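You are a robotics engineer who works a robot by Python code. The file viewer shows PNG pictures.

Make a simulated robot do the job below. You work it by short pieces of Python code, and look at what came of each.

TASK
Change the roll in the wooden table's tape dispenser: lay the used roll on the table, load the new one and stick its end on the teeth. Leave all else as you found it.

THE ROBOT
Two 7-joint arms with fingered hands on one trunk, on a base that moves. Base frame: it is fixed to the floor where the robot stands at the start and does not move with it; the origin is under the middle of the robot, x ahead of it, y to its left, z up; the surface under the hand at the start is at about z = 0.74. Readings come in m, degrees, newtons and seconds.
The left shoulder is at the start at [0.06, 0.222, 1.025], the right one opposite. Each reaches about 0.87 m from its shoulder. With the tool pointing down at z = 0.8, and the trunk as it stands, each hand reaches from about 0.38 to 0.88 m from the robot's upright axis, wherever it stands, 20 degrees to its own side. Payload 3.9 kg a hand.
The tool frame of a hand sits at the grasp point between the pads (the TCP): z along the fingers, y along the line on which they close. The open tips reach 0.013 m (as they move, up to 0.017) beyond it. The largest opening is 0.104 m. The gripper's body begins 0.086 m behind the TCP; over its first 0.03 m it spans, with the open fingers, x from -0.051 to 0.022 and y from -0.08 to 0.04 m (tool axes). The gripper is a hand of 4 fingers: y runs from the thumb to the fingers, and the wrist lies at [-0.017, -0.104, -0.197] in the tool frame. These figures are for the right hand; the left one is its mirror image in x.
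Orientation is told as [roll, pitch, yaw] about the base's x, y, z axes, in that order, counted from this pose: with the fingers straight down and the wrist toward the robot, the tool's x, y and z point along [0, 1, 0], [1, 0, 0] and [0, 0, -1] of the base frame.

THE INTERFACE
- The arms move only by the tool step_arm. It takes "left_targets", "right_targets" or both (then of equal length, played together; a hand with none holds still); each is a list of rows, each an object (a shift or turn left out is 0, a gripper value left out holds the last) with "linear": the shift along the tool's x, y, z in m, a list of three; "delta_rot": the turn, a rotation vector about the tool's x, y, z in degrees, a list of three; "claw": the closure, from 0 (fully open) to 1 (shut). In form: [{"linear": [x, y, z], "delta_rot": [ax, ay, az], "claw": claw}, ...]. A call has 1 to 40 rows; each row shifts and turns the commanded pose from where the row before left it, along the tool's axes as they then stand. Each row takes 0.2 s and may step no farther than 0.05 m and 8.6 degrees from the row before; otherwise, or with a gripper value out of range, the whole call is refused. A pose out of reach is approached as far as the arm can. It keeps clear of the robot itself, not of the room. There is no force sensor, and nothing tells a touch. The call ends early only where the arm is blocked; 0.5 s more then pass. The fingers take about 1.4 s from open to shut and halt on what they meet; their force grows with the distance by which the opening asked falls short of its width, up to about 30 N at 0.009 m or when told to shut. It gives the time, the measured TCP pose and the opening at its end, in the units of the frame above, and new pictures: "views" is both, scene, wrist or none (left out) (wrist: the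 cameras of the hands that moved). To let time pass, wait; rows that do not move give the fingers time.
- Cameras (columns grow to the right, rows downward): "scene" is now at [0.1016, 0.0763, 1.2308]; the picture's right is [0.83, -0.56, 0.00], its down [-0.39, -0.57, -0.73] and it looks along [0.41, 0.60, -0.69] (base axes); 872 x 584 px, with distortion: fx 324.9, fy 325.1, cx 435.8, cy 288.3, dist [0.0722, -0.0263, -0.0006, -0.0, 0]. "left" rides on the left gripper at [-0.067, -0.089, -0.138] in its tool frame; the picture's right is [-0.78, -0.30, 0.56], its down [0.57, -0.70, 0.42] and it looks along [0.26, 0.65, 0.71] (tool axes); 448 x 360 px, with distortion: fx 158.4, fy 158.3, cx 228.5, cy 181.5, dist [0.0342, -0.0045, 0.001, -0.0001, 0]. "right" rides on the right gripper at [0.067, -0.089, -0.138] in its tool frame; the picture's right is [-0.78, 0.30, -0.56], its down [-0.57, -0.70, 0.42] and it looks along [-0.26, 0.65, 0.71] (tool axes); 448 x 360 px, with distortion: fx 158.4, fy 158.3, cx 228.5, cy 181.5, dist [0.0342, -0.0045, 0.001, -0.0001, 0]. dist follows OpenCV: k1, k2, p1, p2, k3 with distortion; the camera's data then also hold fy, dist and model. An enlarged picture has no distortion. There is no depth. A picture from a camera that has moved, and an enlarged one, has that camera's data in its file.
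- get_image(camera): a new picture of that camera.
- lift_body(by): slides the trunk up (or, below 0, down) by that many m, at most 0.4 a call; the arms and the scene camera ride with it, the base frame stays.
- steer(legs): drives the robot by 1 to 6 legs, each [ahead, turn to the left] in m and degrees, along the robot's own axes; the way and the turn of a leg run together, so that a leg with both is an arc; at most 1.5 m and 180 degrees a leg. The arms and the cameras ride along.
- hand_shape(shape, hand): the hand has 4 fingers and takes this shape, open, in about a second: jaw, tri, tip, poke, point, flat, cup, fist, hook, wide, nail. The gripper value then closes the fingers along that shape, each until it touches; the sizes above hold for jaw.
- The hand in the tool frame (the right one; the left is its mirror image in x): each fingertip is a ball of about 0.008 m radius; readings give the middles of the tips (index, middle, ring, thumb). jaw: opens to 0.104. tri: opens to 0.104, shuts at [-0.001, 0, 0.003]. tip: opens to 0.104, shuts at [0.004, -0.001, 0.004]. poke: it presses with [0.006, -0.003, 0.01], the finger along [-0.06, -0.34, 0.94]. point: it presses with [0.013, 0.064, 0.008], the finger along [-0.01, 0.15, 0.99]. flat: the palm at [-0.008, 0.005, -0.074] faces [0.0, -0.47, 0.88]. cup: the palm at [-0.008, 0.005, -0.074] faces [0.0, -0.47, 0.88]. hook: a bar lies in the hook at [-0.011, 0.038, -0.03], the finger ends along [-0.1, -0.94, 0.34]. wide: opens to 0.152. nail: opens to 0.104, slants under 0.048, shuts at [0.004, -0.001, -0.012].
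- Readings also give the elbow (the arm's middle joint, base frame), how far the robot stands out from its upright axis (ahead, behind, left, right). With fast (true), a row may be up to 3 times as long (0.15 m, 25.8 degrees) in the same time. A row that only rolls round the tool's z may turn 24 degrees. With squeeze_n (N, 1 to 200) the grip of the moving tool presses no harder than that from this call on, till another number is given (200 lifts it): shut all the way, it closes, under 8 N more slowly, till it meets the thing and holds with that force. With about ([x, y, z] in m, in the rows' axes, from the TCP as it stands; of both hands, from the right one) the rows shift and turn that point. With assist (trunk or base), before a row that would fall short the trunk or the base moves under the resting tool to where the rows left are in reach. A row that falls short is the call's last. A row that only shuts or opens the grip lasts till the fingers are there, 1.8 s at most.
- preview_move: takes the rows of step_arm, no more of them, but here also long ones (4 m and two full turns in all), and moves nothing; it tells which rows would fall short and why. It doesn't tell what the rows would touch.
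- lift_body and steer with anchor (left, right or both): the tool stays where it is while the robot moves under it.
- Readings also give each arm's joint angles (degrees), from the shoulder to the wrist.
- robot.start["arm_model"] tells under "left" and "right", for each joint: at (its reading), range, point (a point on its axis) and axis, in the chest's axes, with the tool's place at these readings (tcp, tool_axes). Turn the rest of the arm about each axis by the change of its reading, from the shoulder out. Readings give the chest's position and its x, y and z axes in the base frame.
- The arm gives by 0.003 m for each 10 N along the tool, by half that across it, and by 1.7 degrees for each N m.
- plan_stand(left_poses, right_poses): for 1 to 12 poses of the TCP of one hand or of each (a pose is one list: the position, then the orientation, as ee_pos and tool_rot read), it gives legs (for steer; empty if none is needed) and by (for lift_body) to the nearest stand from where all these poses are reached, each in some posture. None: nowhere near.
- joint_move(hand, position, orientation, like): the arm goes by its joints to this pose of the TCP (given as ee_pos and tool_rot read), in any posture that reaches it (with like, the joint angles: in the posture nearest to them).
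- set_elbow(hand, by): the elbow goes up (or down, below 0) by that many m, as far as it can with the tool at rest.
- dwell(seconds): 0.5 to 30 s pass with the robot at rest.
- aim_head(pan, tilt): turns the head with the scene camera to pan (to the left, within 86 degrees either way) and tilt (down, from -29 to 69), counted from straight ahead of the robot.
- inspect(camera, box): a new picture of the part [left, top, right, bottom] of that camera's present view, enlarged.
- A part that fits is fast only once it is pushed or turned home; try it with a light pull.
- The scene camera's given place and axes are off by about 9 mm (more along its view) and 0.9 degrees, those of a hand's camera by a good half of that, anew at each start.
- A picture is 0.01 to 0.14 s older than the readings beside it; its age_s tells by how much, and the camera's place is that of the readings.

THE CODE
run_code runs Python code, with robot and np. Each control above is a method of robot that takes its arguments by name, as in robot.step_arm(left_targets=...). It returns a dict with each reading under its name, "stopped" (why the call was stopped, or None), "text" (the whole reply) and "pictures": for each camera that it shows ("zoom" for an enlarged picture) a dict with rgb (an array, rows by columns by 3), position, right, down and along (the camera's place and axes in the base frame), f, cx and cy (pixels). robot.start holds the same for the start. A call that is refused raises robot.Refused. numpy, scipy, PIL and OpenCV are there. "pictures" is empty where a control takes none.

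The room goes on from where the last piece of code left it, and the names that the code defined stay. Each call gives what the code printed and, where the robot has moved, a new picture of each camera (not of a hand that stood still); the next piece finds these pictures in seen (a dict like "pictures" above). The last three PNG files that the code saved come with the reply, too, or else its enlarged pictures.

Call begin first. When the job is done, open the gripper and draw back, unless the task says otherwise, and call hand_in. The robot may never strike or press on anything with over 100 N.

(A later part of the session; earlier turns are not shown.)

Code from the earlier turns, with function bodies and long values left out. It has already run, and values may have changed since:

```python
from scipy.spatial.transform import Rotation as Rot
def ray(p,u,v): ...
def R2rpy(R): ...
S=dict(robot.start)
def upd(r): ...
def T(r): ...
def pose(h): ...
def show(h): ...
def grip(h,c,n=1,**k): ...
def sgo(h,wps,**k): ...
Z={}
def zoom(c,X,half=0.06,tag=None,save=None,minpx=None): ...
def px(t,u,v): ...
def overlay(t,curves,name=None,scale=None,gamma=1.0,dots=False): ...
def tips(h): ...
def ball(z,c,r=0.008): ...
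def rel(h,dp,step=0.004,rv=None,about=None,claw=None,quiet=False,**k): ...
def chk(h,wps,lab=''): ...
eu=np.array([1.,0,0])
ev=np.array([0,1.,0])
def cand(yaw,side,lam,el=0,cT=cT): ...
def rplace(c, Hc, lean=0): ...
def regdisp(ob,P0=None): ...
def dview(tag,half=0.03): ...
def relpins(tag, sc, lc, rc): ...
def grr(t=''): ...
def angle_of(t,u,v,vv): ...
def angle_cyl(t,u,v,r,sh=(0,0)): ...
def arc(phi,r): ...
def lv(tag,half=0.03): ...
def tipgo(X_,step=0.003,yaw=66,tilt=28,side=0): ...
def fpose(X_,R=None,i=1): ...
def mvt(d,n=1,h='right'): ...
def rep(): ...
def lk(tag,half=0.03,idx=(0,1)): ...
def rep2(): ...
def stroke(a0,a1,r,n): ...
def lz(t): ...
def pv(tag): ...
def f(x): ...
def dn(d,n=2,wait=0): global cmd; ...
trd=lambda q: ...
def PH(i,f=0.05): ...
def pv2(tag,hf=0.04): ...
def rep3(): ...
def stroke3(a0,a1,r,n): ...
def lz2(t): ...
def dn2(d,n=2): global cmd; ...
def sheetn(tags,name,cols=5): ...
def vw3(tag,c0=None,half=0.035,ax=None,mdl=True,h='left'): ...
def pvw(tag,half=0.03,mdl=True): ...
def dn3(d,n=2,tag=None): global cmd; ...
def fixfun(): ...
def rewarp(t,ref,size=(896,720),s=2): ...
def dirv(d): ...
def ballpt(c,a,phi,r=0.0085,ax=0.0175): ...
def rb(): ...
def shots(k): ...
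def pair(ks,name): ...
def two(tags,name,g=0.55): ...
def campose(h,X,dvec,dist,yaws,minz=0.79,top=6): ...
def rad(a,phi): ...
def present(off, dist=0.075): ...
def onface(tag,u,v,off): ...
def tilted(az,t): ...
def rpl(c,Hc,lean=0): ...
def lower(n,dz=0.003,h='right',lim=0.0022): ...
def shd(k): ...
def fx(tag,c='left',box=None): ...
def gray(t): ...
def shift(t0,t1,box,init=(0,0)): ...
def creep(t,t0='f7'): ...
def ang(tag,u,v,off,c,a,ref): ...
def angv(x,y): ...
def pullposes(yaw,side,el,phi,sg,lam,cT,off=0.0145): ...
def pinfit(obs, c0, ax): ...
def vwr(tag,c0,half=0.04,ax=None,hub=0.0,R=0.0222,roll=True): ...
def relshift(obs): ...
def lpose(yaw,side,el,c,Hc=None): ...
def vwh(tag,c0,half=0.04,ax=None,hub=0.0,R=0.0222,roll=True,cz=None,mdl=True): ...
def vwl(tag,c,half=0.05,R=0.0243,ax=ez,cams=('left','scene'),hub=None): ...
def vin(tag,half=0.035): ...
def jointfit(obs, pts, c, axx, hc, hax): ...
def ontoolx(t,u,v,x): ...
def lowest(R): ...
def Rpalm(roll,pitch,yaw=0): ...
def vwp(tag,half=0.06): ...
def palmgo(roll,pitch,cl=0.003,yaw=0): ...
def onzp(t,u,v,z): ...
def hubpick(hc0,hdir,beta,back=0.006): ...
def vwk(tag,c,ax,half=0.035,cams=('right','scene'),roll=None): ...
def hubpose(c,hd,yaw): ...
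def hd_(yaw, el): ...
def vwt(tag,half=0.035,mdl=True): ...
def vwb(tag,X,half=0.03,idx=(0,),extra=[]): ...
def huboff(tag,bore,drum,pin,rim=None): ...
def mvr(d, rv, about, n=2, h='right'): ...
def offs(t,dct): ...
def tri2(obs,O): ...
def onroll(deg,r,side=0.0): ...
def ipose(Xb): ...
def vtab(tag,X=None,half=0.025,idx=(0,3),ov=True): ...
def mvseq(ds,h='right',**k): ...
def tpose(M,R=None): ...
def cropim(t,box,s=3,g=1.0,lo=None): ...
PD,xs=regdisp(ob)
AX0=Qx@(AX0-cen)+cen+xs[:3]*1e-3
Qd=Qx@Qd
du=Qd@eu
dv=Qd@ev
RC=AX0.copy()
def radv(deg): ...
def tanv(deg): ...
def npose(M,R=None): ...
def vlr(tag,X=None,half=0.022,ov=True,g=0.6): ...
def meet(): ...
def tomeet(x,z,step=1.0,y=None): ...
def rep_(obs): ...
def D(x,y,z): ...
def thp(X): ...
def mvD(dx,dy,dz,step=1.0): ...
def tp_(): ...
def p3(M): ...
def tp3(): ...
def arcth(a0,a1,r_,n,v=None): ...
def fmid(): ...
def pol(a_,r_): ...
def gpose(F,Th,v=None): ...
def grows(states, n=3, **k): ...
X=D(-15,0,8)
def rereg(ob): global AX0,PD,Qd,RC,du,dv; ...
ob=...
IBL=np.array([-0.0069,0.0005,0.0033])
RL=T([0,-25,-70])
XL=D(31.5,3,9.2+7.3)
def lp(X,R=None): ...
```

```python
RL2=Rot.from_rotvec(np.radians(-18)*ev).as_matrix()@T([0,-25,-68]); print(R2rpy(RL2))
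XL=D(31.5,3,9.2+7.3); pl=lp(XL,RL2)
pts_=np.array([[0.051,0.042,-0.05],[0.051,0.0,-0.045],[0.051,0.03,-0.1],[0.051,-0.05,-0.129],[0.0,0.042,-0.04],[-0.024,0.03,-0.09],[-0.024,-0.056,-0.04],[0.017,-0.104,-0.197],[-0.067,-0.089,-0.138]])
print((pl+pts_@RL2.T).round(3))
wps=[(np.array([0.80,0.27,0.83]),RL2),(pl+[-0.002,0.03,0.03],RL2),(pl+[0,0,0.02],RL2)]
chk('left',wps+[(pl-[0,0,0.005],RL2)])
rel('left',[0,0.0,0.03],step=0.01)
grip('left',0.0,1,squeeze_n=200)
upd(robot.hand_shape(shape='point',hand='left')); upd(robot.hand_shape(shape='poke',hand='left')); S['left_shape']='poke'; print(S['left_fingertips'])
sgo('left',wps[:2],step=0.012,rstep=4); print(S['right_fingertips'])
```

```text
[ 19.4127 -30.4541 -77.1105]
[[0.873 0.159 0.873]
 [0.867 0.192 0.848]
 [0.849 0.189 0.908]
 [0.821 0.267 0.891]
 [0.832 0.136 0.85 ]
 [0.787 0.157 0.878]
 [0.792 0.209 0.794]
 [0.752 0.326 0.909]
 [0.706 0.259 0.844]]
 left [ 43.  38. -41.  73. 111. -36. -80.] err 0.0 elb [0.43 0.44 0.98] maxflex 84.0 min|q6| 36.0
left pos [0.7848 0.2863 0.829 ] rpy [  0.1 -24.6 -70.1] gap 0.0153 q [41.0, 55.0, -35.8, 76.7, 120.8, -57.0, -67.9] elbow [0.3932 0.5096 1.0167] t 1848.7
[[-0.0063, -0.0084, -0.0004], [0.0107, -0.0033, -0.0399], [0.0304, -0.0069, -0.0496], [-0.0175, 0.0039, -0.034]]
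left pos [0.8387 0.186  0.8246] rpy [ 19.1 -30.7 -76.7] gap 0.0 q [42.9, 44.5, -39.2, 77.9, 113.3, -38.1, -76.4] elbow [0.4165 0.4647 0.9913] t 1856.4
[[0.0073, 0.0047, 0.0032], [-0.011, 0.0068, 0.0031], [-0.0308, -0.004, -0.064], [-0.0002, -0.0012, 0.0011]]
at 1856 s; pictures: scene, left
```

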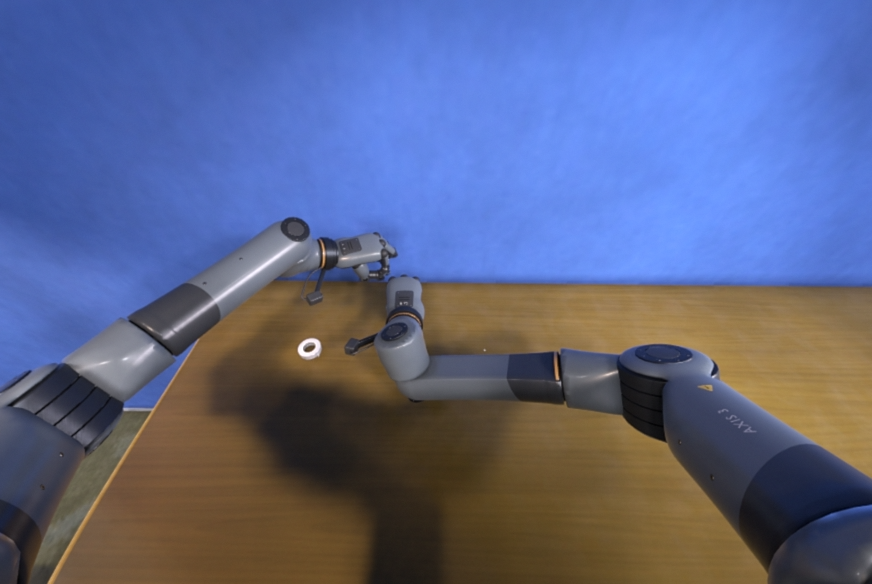

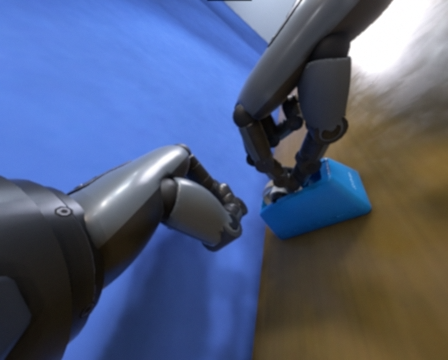

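```python
upd(robot.dwell(seconds=0.5)); print(S['left_fingertips']); show('left')
tl=np.array(tips('left')); print((tl-AX0)@Qd*1e3)
X=D(20,10,25)
z=zoom('left',X,0.05,'hd1l',minpx=13); overlay(z,[(ball(z,tl[0]),(255,0,255))]+[(np.array([PD[k]]),(255,0,0)) for k in ('A','B','SLb','SLf')],'a.png',gamma=0.6)
z=zoom('right',X,0.06,'hd1r',minpx=13); overlay(z,[(ball(z,tl[0]),(255,0,255))]+[(np.array([PD[k]]),(255,0,0)) for k in ('A','B','SLb','SLf')],'b.png',gamma=0.6)
z=zoom('scene',X,0.06,'hd1s',minpx=13); overlay(z,[(ball(z,tl[0]),(255,0,255))]+[(np.array([PD[k]]),(255,0,0)) for k in ('A','B','SLb','SLf')],'c.png',gamma=0.6)
```

```text
[[-0.006, -0.01, -0.0007], [0.0113, -0.0036, -0.0461], [0.0298, -0.0074, -0.0541], [-0.0183, 0.0016, -0.0351]]
left pos [0.8392 0.1862 0.8251] rpy [ 19.2 -30.7 -76.7] gap 0.0 q [42.9, 44.4, -39.2, 77.8, 113.3, -38.1, -76.4] elbow [0.4165 0.4647 0.9913] t 1857.0
[[23.8228 43.9389 43.1663]
 [19.6111 62.8171 88.1917]
 [30.8733 76.8903 97.9792]
 [ 0.5565 41.6848 73.5441]]
at 1857 s; pictures: scene, a.png, b.png, c.png
```

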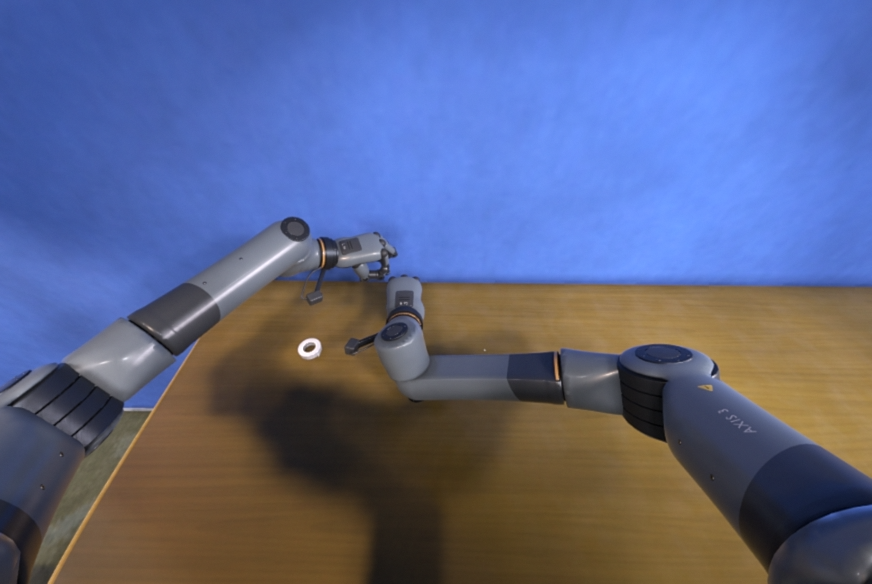

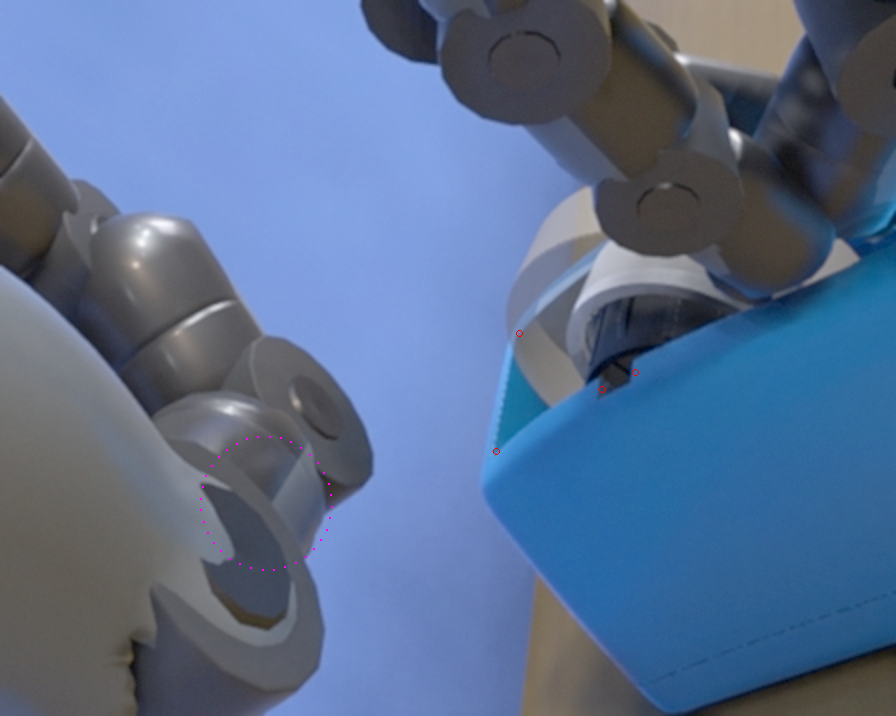

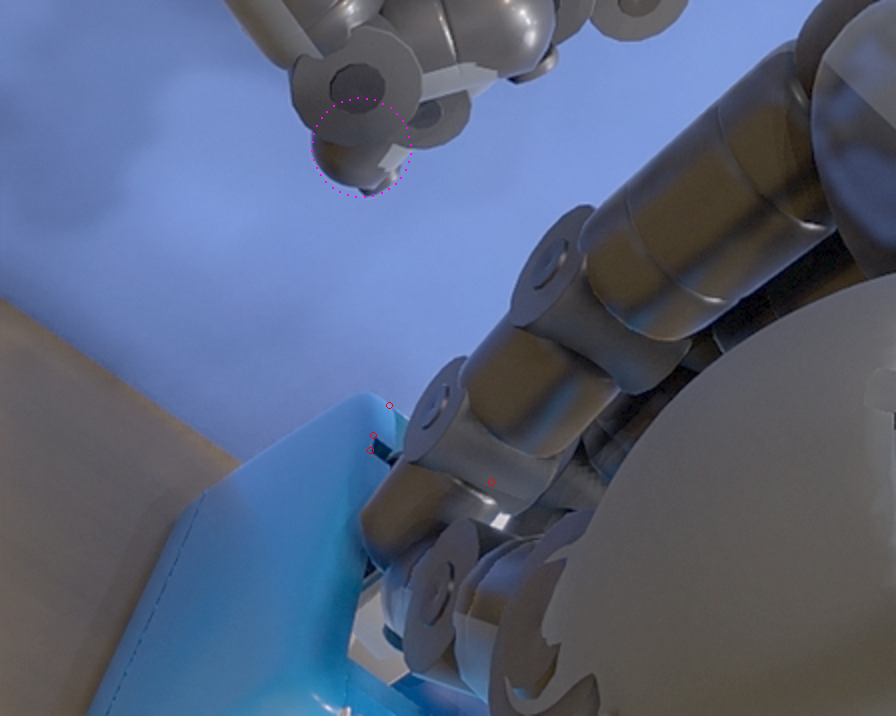

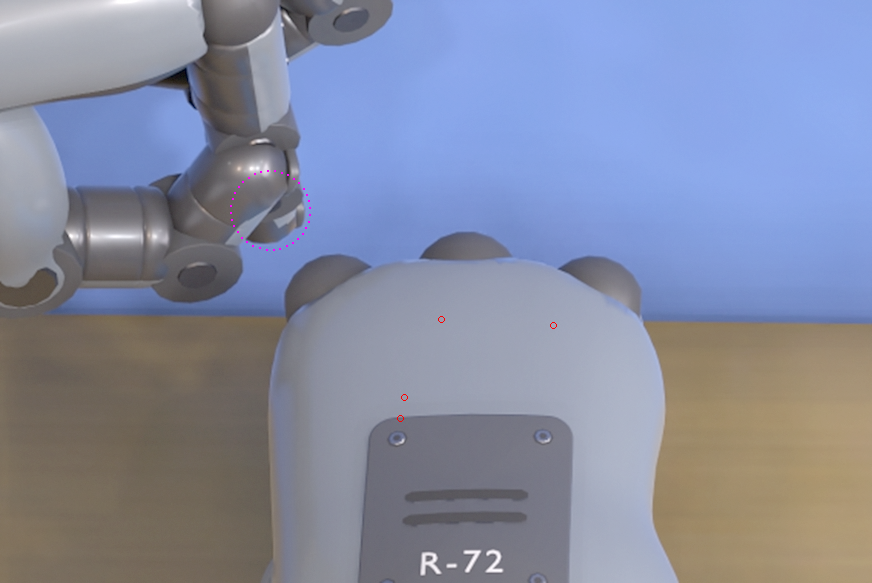

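```python
def tl_():
    t=(np.array(tips('left'))-AX0)@Qd*1e3; print('L idx',t[0].round(1),'thumb',t[3].round(1)); return t
def mvL(dx,dy,dz,step=2.0):
    d=np.array([dx,dy,dz],float); n=max(1,int(np.ceil(np.linalg.norm(d)/step))); mvseq([Qd@d*1e-3/n]*n,h='left')
t=tl_()[0]; mvL(32-t[0],20-t[1],-6,4); t=tl_()[0]
mvL(32-t[0],6-t[1],28-t[2],3); t=tl_()[0]; tp3()
def vh(tag,X=None,half=0.035):
    X=D(22,5,15) if X is None else X; tl=np.array(tips('left'))
    for cn,nm in (('left','a.png'),('right','b.png')):
        z=zoom(cn,X,half,tag+cn[0],minpx=13); overlay(z,[(ball(z,tl[0]),(255,0,255))]+[(np.array([PD[k]]),(255,0,0)) for k in ('A','B','SLb','SLf')],nm,gamma=0.6)
vh('hd2')
```

```text
L idx [23.8 43.9 43.2] thumb [ 0.6 41.7 73.5]
L idx [35.  18.4 36.9] thumb [11.7 16.2 67.3]
L idx [29.3  8.6 30.3] thumb [ 6.   6.4 60.6]
idx [-29.9   8.8  17. ] mid [-27.7  -8.8  19.3] thumb [-35.1   1.3  14.3] r [34.3 33.8 37.9]
at 1860 s; pictures: scene, left, a.png, b.png
```

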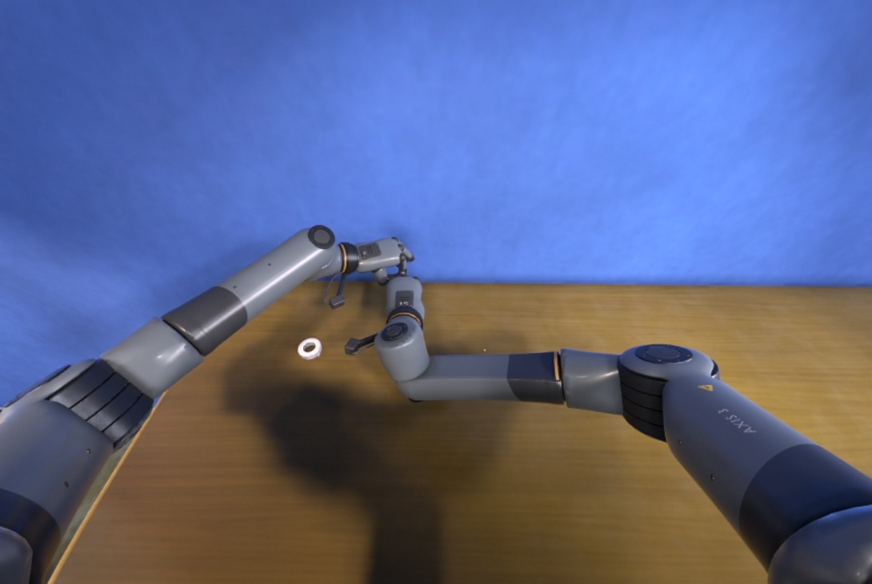

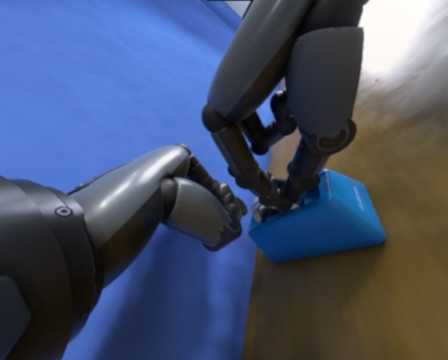

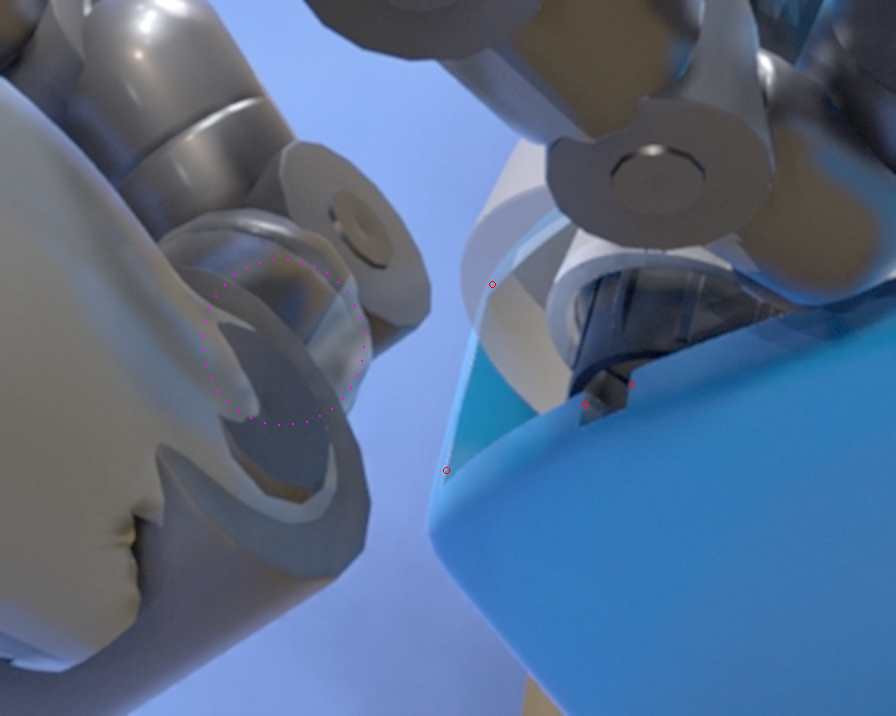

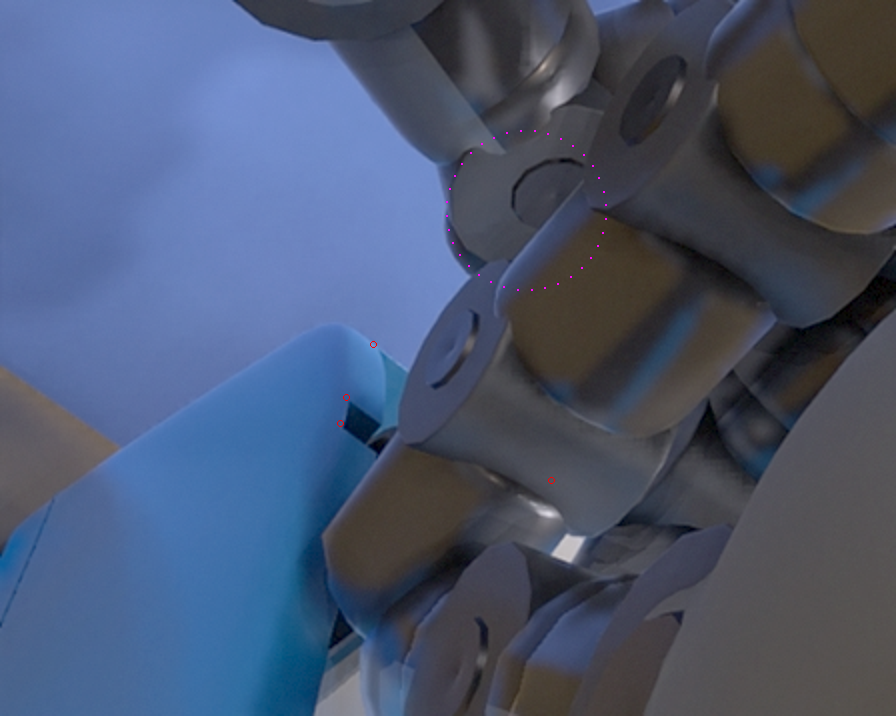

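```python
mvL(1.0,-3,-8,2); tl_()
for i in range(3):
    mvL(0,0,-2.5,1.3); tl_(); print(S['left_fingertips'][0])
vh('hd3')
```

```text
L idx [33.7  5.7 20.7] thumb [10.4  3.4 51. ]
L idx [31.9  5.1 17.7] thumb [ 8.6  2.8 48. ]
[-0.006, -0.01, -0.0007]
L idx [32.1  4.  15.3] thumb [ 8.9  1.8 45.6]
[-0.006, -0.01, -0.0007]
L idx [32.1  3.9 15.1] thumb [10.   1.3 44.5]
[-0.006, -0.01, -0.0007]
at 1864 s; pictures: scene, left, a.png, b.png
```

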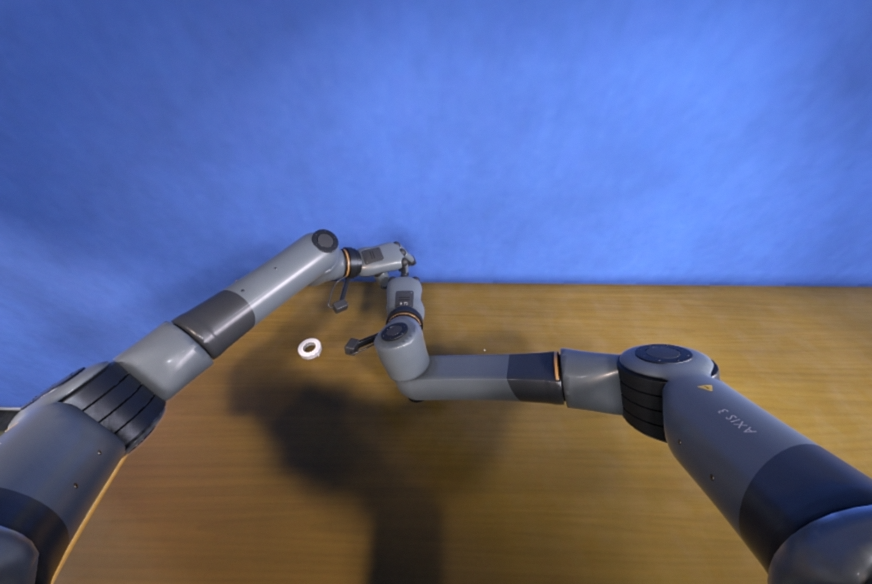

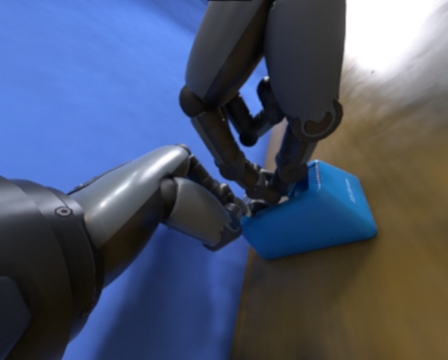

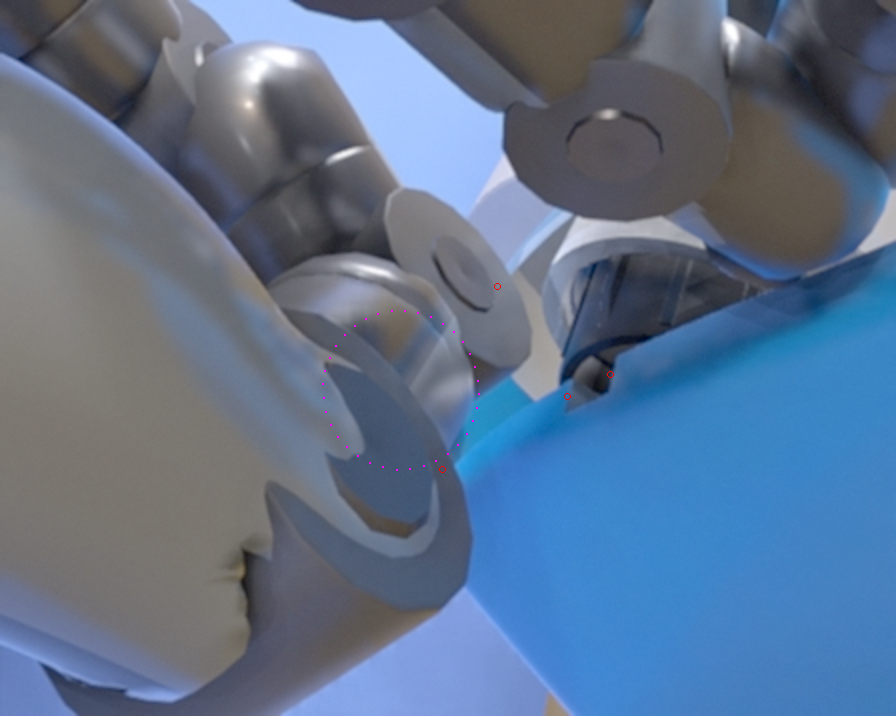

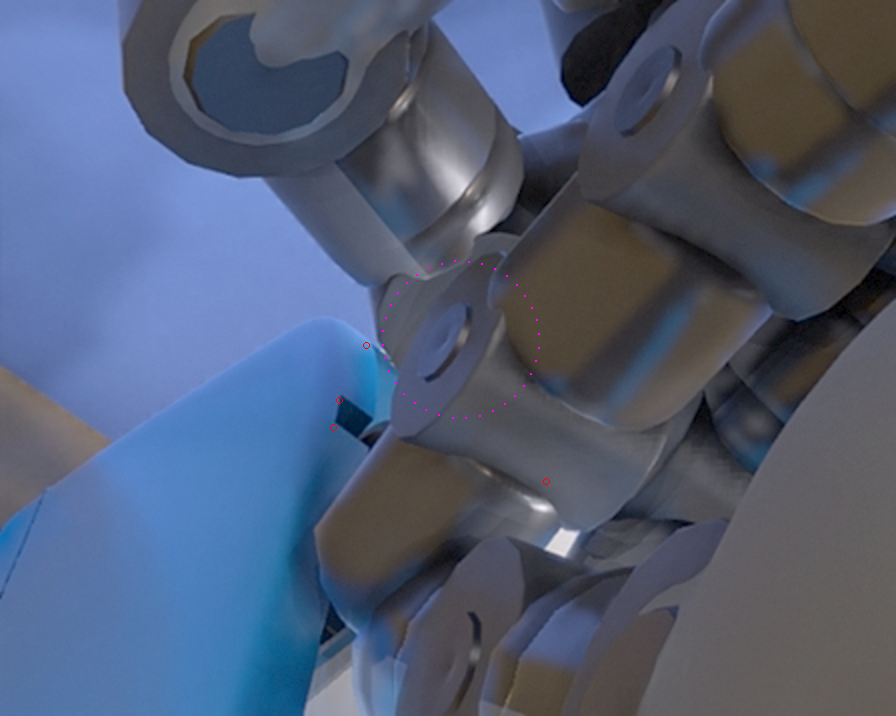

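```python
mvL(0,0,-2.5,1.3); tl_(); print(S['left_fingertips'][0])
X=D(-25,0,12); zoom('left',X,0.035,'hd4l',minpx=13)
mvD(-6,-1,0.5,0.75); tp3(); tl_()
zoom('left',X,0.035,'hd5l',minpx=13); zoom('right',X,0.035,'hd5r',minpx=13)
two(['hd4l','hd5l','hd5r'],'a.png',0.6)
```

```text
L idx [33.4  1.7 16.1] thumb [ 9.6  0.7 45.2]
[-0.0061, -0.0068, -0.0001]
idx [-35.    6.9  16.8] mid [-32.2 -11.   17.1] thumb [-41.7  -0.7  15. ] r [38.8 36.4 44.3]
L idx [34.2 -4.2 12.3] thumb [13.6 14.5 46. ]
at 1867 s; pictures: scene, right, left, a.png
```

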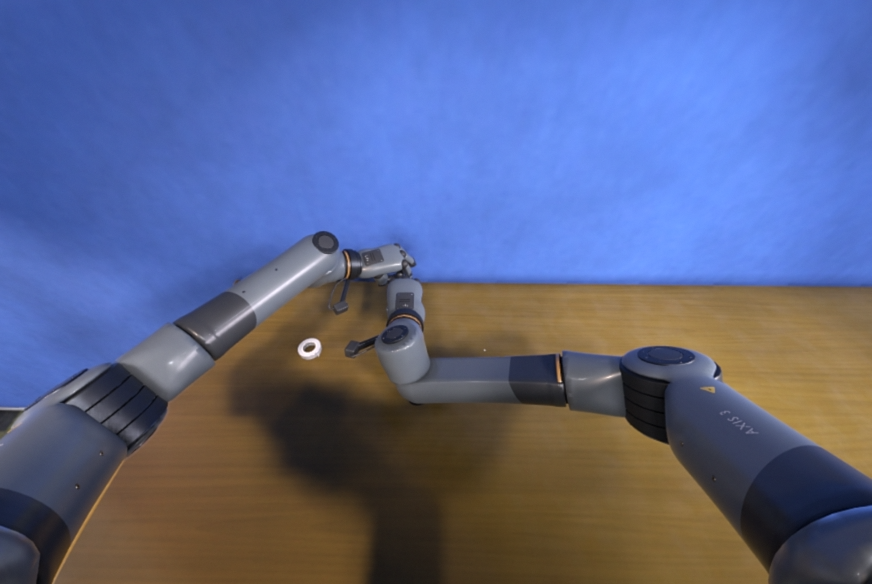

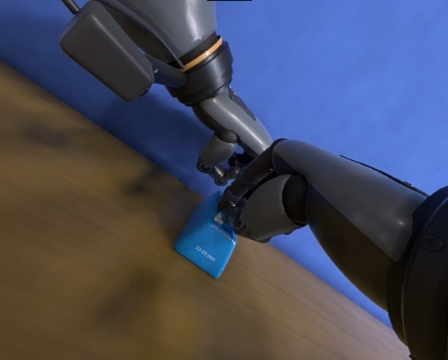

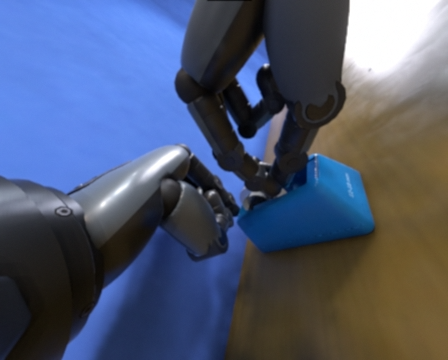

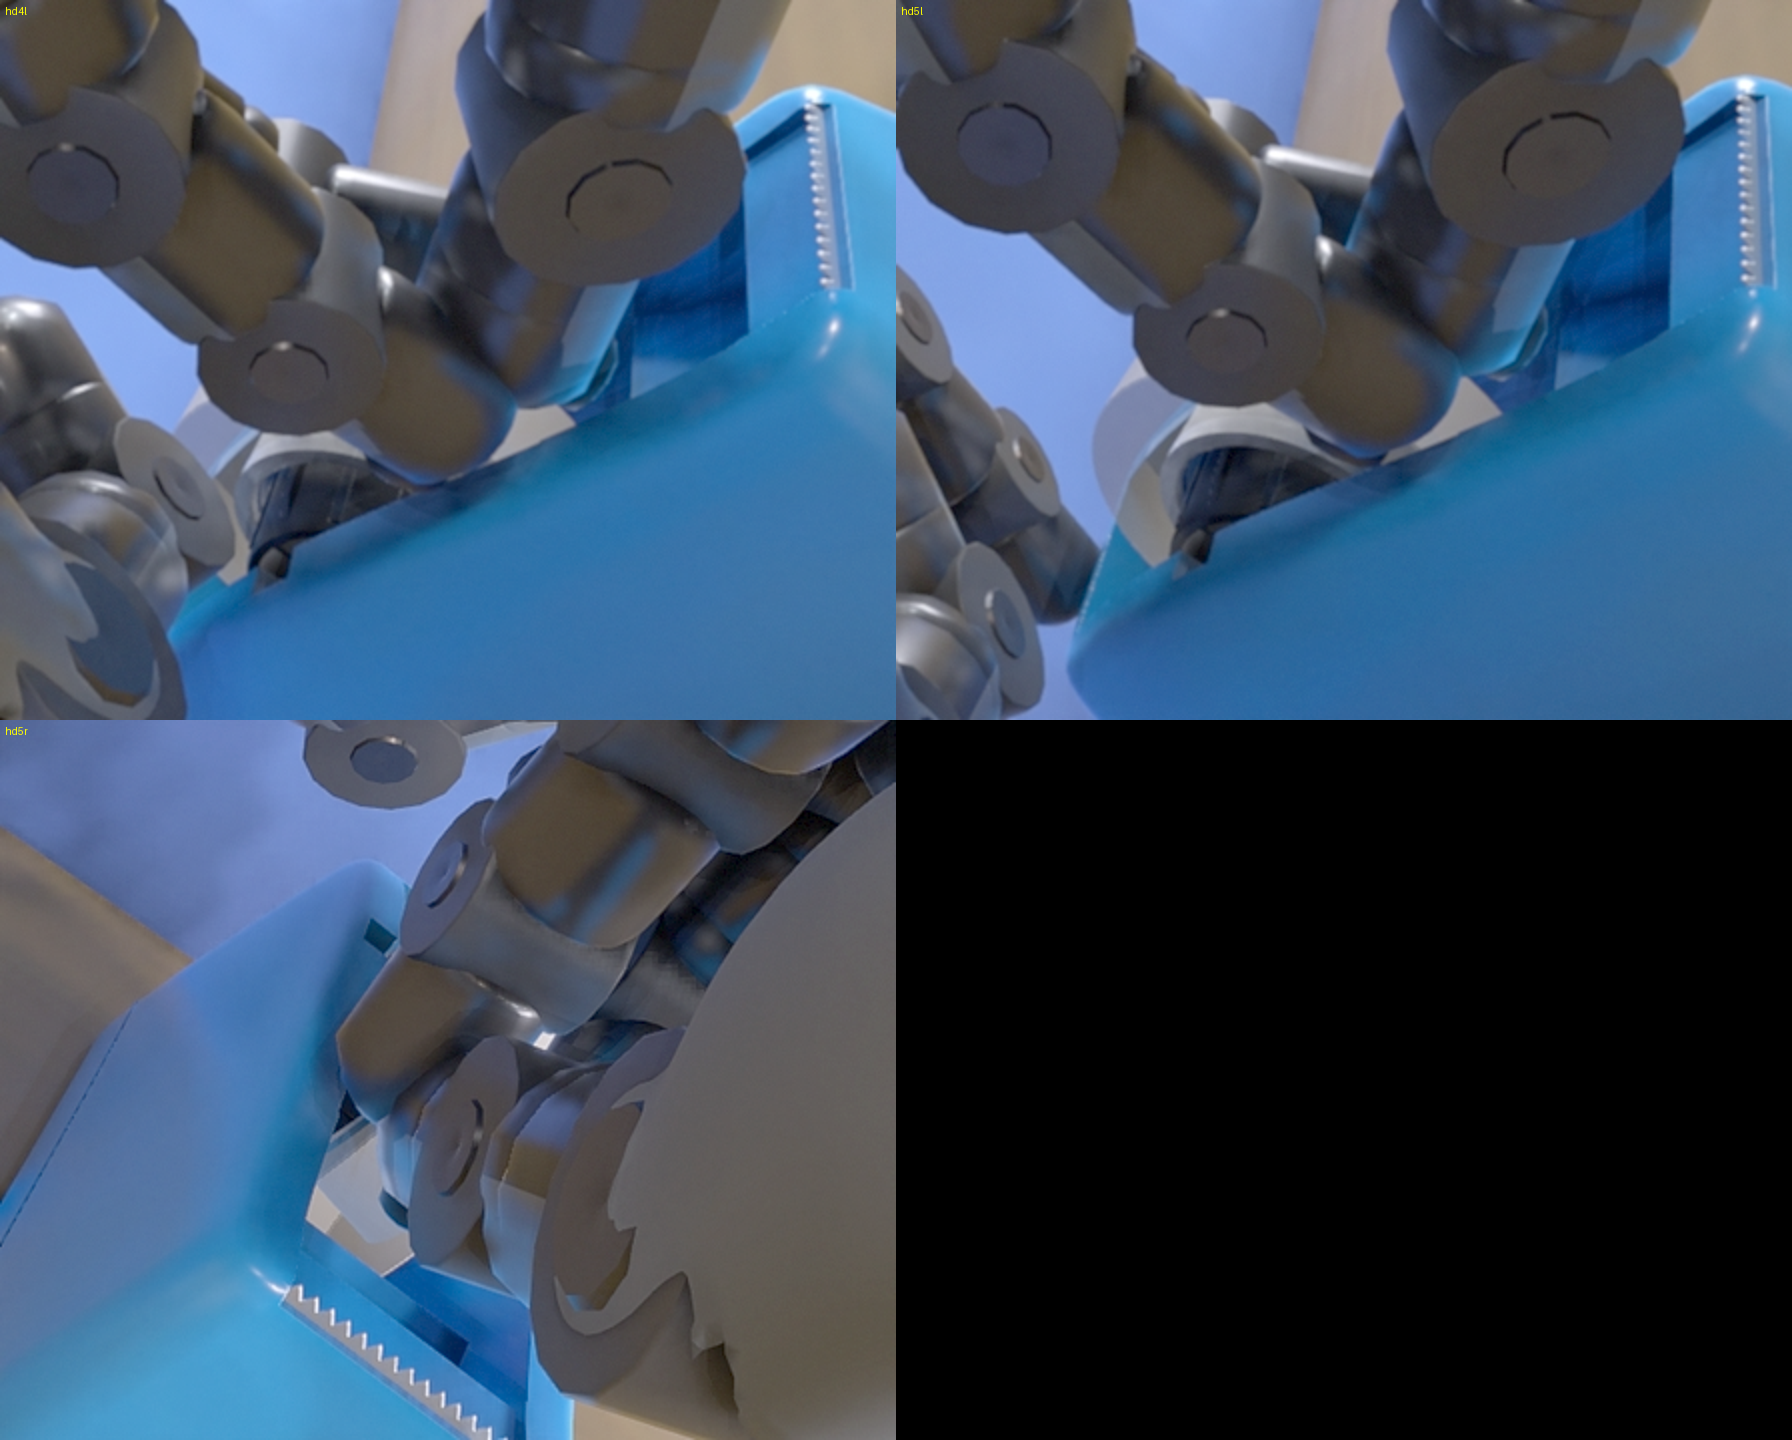

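```python
mvL(0,0,12,3); tl_(); print(S['left_fingertips']); tp3()
X=D(-18,0,8)
zoom('left',X,0.06,'hd6l',minpx=13); zoom('right',X,0.045,'hd6r',minpx=13); tl=np.array(tips('left'))
for t,nm in (('hd6l','a.png'),('hd6r','b.png')):
    overlay(t,[(ball(Z[t],tl[0]),(255,0,255))]+[(np.array([PD[k]]),(255,0,0)) for k in ('A','B','FL','FR','SLb','SLf','TL','TR')],nm,gamma=0.6)
zoom('right',D(-33,0,8),0.016,'hd7r',minpx=13); overlay('hd7r',[],'c.png',gamma=0.55)
```

```text
L idx [34.5 -6.5 23.8] thumb [13.9 12.2 57.4]
[[-0.0071, -0.0002, 0.003], [0.0113, -0.0036, -0.0461], [0.0298, -0.0074, -0.0541], [-0.0072, -0.0036, -0.0405]]
idx [-35.    7.   16.8] mid [-32.2 -10.9  17.1] thumb [-41.4  -1.2  14.1] r [38.8 36.4 43.7]
at 1868 s; pictures: scene, left, a.png, b.png, c.png
```

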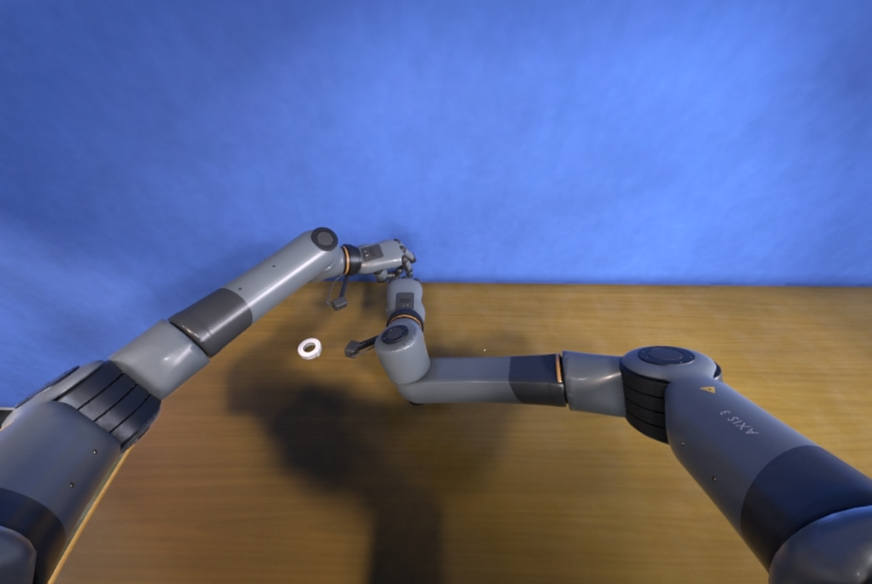

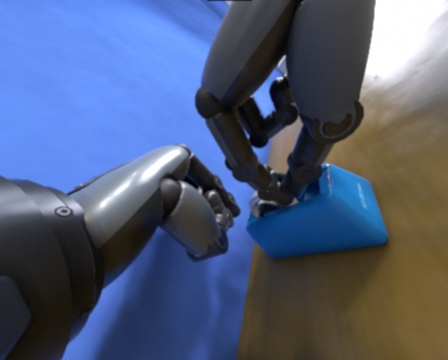

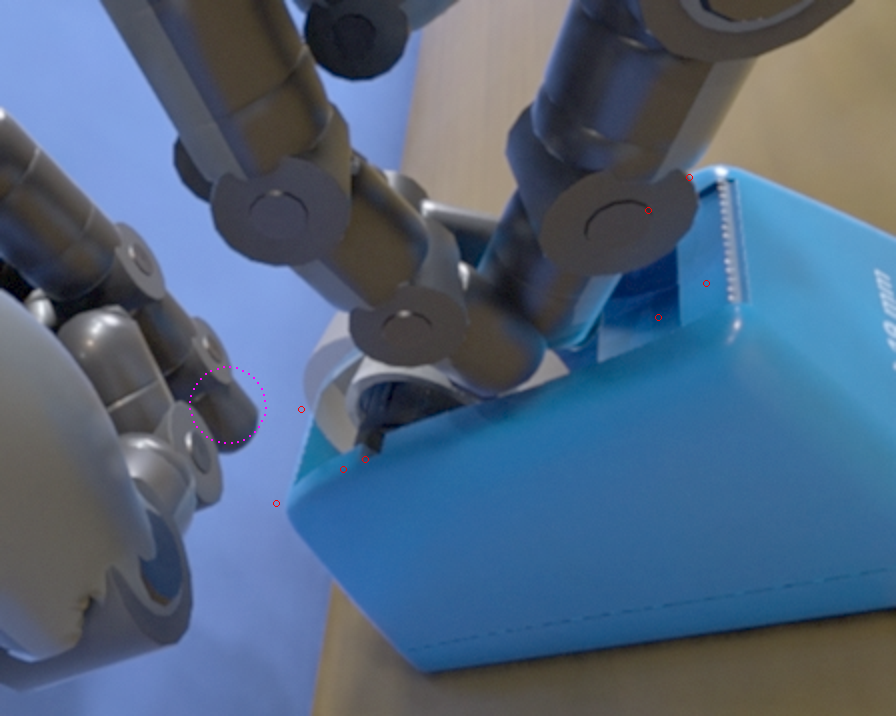

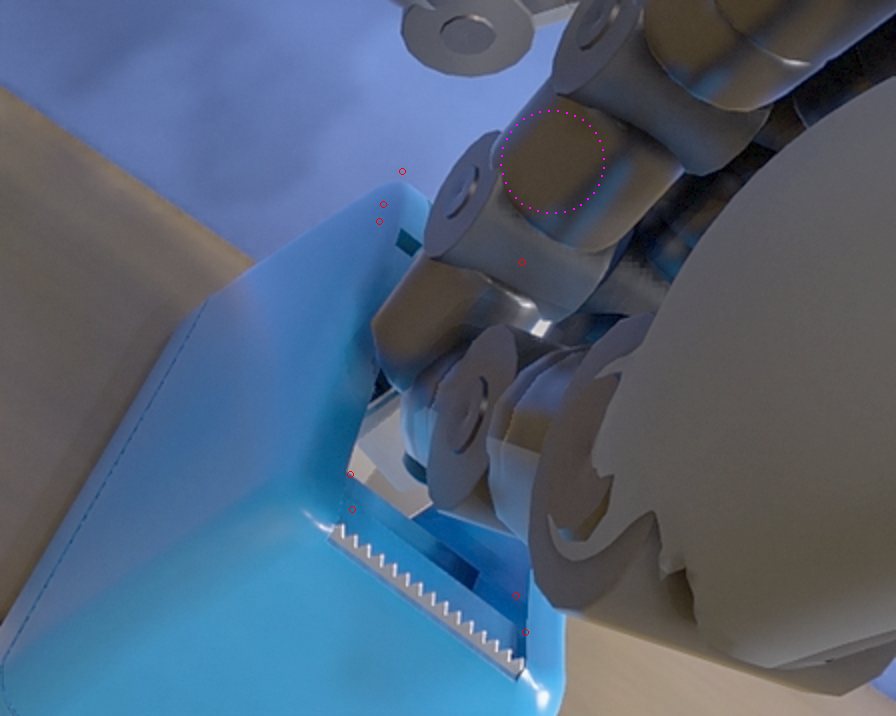

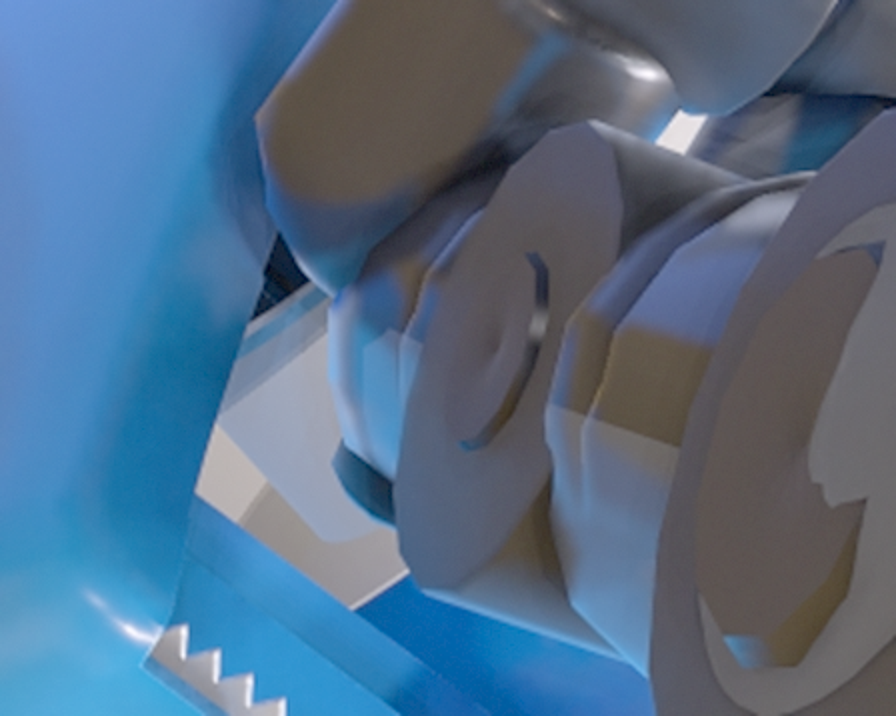

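```python
A1=np.array([0.8109,0.1549,0.7757]); Q1=Rot.from_euler('z',1.456,degrees=True).as_matrix()
def onv(t,u,v,vv,A=None,Q=None,off=(0,0)):
    A=AX0 if A is None else A; Q=Qd if Q is None else Q
    z,uu,w=px(t,u,v); o,d=ray(z,uu-off[0],w-off[1]); n=Q@ev; s=((A+n*vv*1e-3-o)@n)/(d@n); return Q.T@(o+s*d-A)*1e3
for uv in [(480,328),(560,295),(640,262),(720,225),(780,190)]: print('Rwall',onv('rg1l',*uv,-11.8,A1,Q1,(0,1.2)).round(1))
for uv in [(480,454),(400,438),(300,421),(200,402),(110,385),(50,373),(650,488),(730,506)]: print('Rwall r',onv('rg1r',*uv,-11.8,A1,Q1,(-0.3,0.2)).round(1))
ob=[('hd6l','SLf',(379,450)),('hd6l','A',(298,481)),('hd6l','TL',(731,298)),('hd6l','TR',(722,183)),('hd6r','SLb',(401,228)),('hd6r','SLf',(395,244)),('hd6r','TL',(341,526)),('hd6r','TR',(523,660)),('hd6r','FR',(523,627))]
rereg(ob)
for t in ('hd6l','hd6r'): offs(t,{k:uv for tt,k,uv in ob if tt==t})
tp3(); tl_()
```

```text
Rwall [-17.3 -11.8  11.2]
Rwall [-28.8 -11.8   9.7]
Rwall [-39.9 -11.8   8.1]
Rwall [-50.8 -11.8   7.1]
Rwall [-59.3 -11.8   7.2]
Rwall r [ -9.3 -11.8   9.6]
Rwall r [-20.  -11.8   9.8]
Rwall r [-32.3 -11.8   8.7]
Rwall r [-44.3 -11.8   8.5]
Rwall r [-54.5 -11.8   8.3]
Rwall r [-61.1 -11.8   8.4]
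Rwall r [ 15.4 -11.8   9.4]
Rwall r [ 28.5 -11.8   8.3]
disp shift [-3.06 -2.69 -0.72 -3.39] rms 3.47
[0.8018 0.1471 0.7757] -6.8
hd6l [[0.7, 5.2], [4.3, 1.4], [2.5, 11.1], [3.4, 10.0]]
hd6r [[-0.7, 0.9], [-0.9, 0.9], [-2.9, 2.3], [-0.0, 2.8], [2.6, 4.3]]
idx [-32.2   8.3  16.8] mid [-28.4  -9.4  17.1] thumb [-38.2  -0.3  14.1] r [36.4 33.1 40.7]
L idx [37.9 -1.1 23.8] thumb [16.2 16.4 57.4]
at 1868 s; pictures: none, as the robot has not moved
```

```python
mvD(0,0,3.5,1); t=tp3()
p,R=pose('right'); P0=np.mean(tips('right')[[0,1,3]],axis=0) if isinstance(tips('right'),np.ndarray) else np.mean(np.array(tips('right'))[[0,1,3]],axis=0)
mvr([0,0,0],[0,0,-6],P0,4); tp3(); show('right')
t=tl_()[0]; mvL(29.5-t[0],7-t[1],0,2); t=tl_()[0]
vh('hd8',X=D(5,5,15),half=0.045)
```

```text
idx [-32.7   8.5  20. ] mid [-30.4  -8.9  20.3] thumb [-38.3   1.8  18.2] r [38.4 36.5 42.4]
idx [-34.5   8.5  21. ] mid [-31.   -9.5  20.7] thumb [-38.3   2.2  18.2] r [40.4 37.3 42.4]
right pos [0.7637 0.1525 0.7948] rpy [ -0.4 -34.6  -4.4] gap 0.0004 q [54.2, 19.5, -85.4, 83.2, -16.7, -79.2, 105.7] elbow [ 0.4625 -0.1715  0.9606] t 1870.5
L idx [38.  -0.7 23.6] thumb [16.3 16.7 57.3]
L idx [30.2  7.8 23.5] thumb [ 8.5 25.2 57.2]
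at 1872 s; pictures: scene, right, left, a.png, b.png
```

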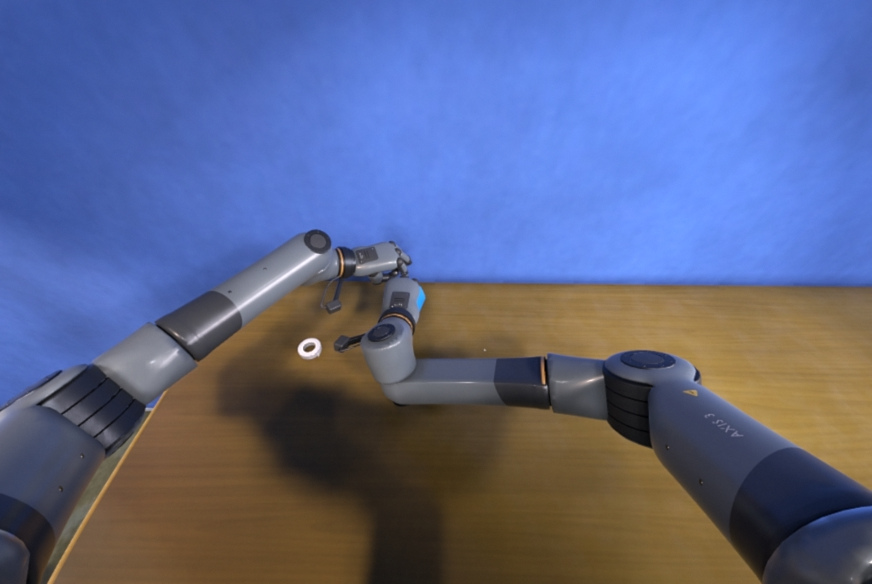

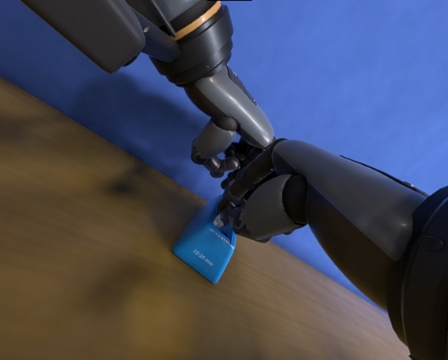

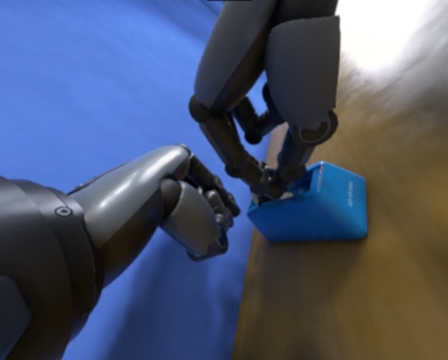

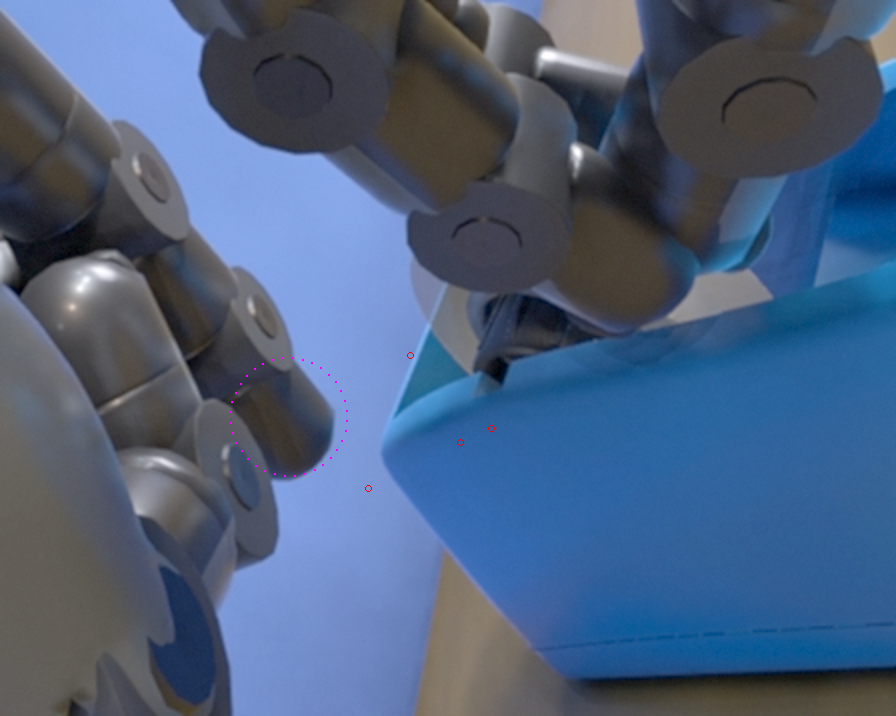

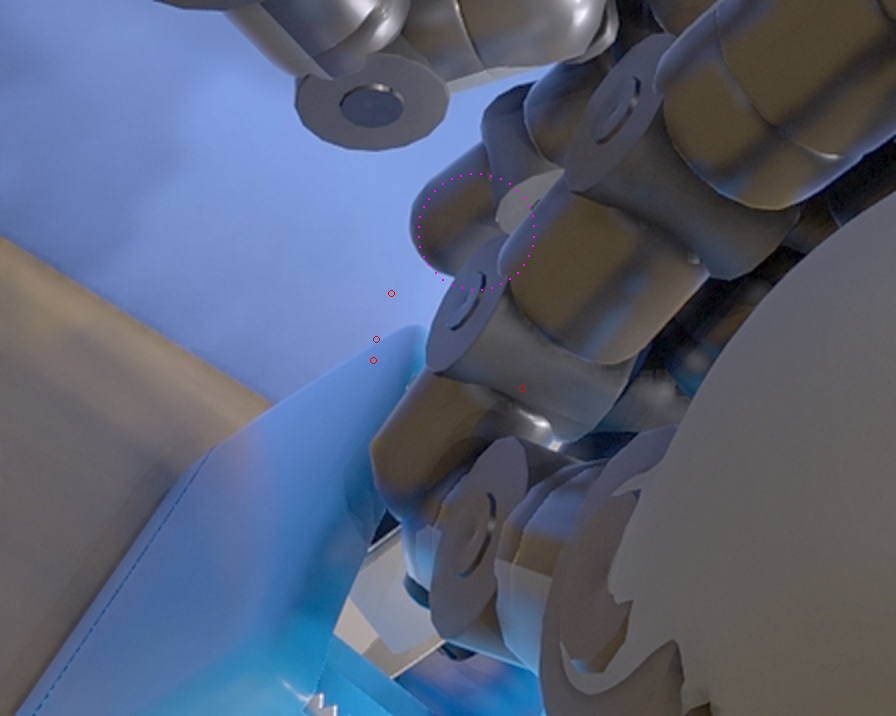

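```python
X=D(-25,0,-5)
zoom('left',X,0.075,'hd9l',minpx=13); zoom('right',X,0.06,'hd9r',minpx=13); zoom('scene',X,0.07,'hd9s',minpx=13)
for t,nm in (('hd9l','a.png'),('hd9r','b.png'),('hd9s','c.png')):
    overlay(t,[(np.array([PD[k]]),(255,0,0)) for k in ('A','B','FL','FR','SLb','SLf','TL','TR')],nm,gamma=0.6)
print(S['right_fingertips'])
```

```text
[[0.0075, 0.0046, 0.0008], [-0.0106, 0.0066, 0.0027], [-0.0308, -0.004, -0.064], [0.0014, -0.0004, 0.0008]]
at 1872 s; pictures: a.png, b.png, c.png
```

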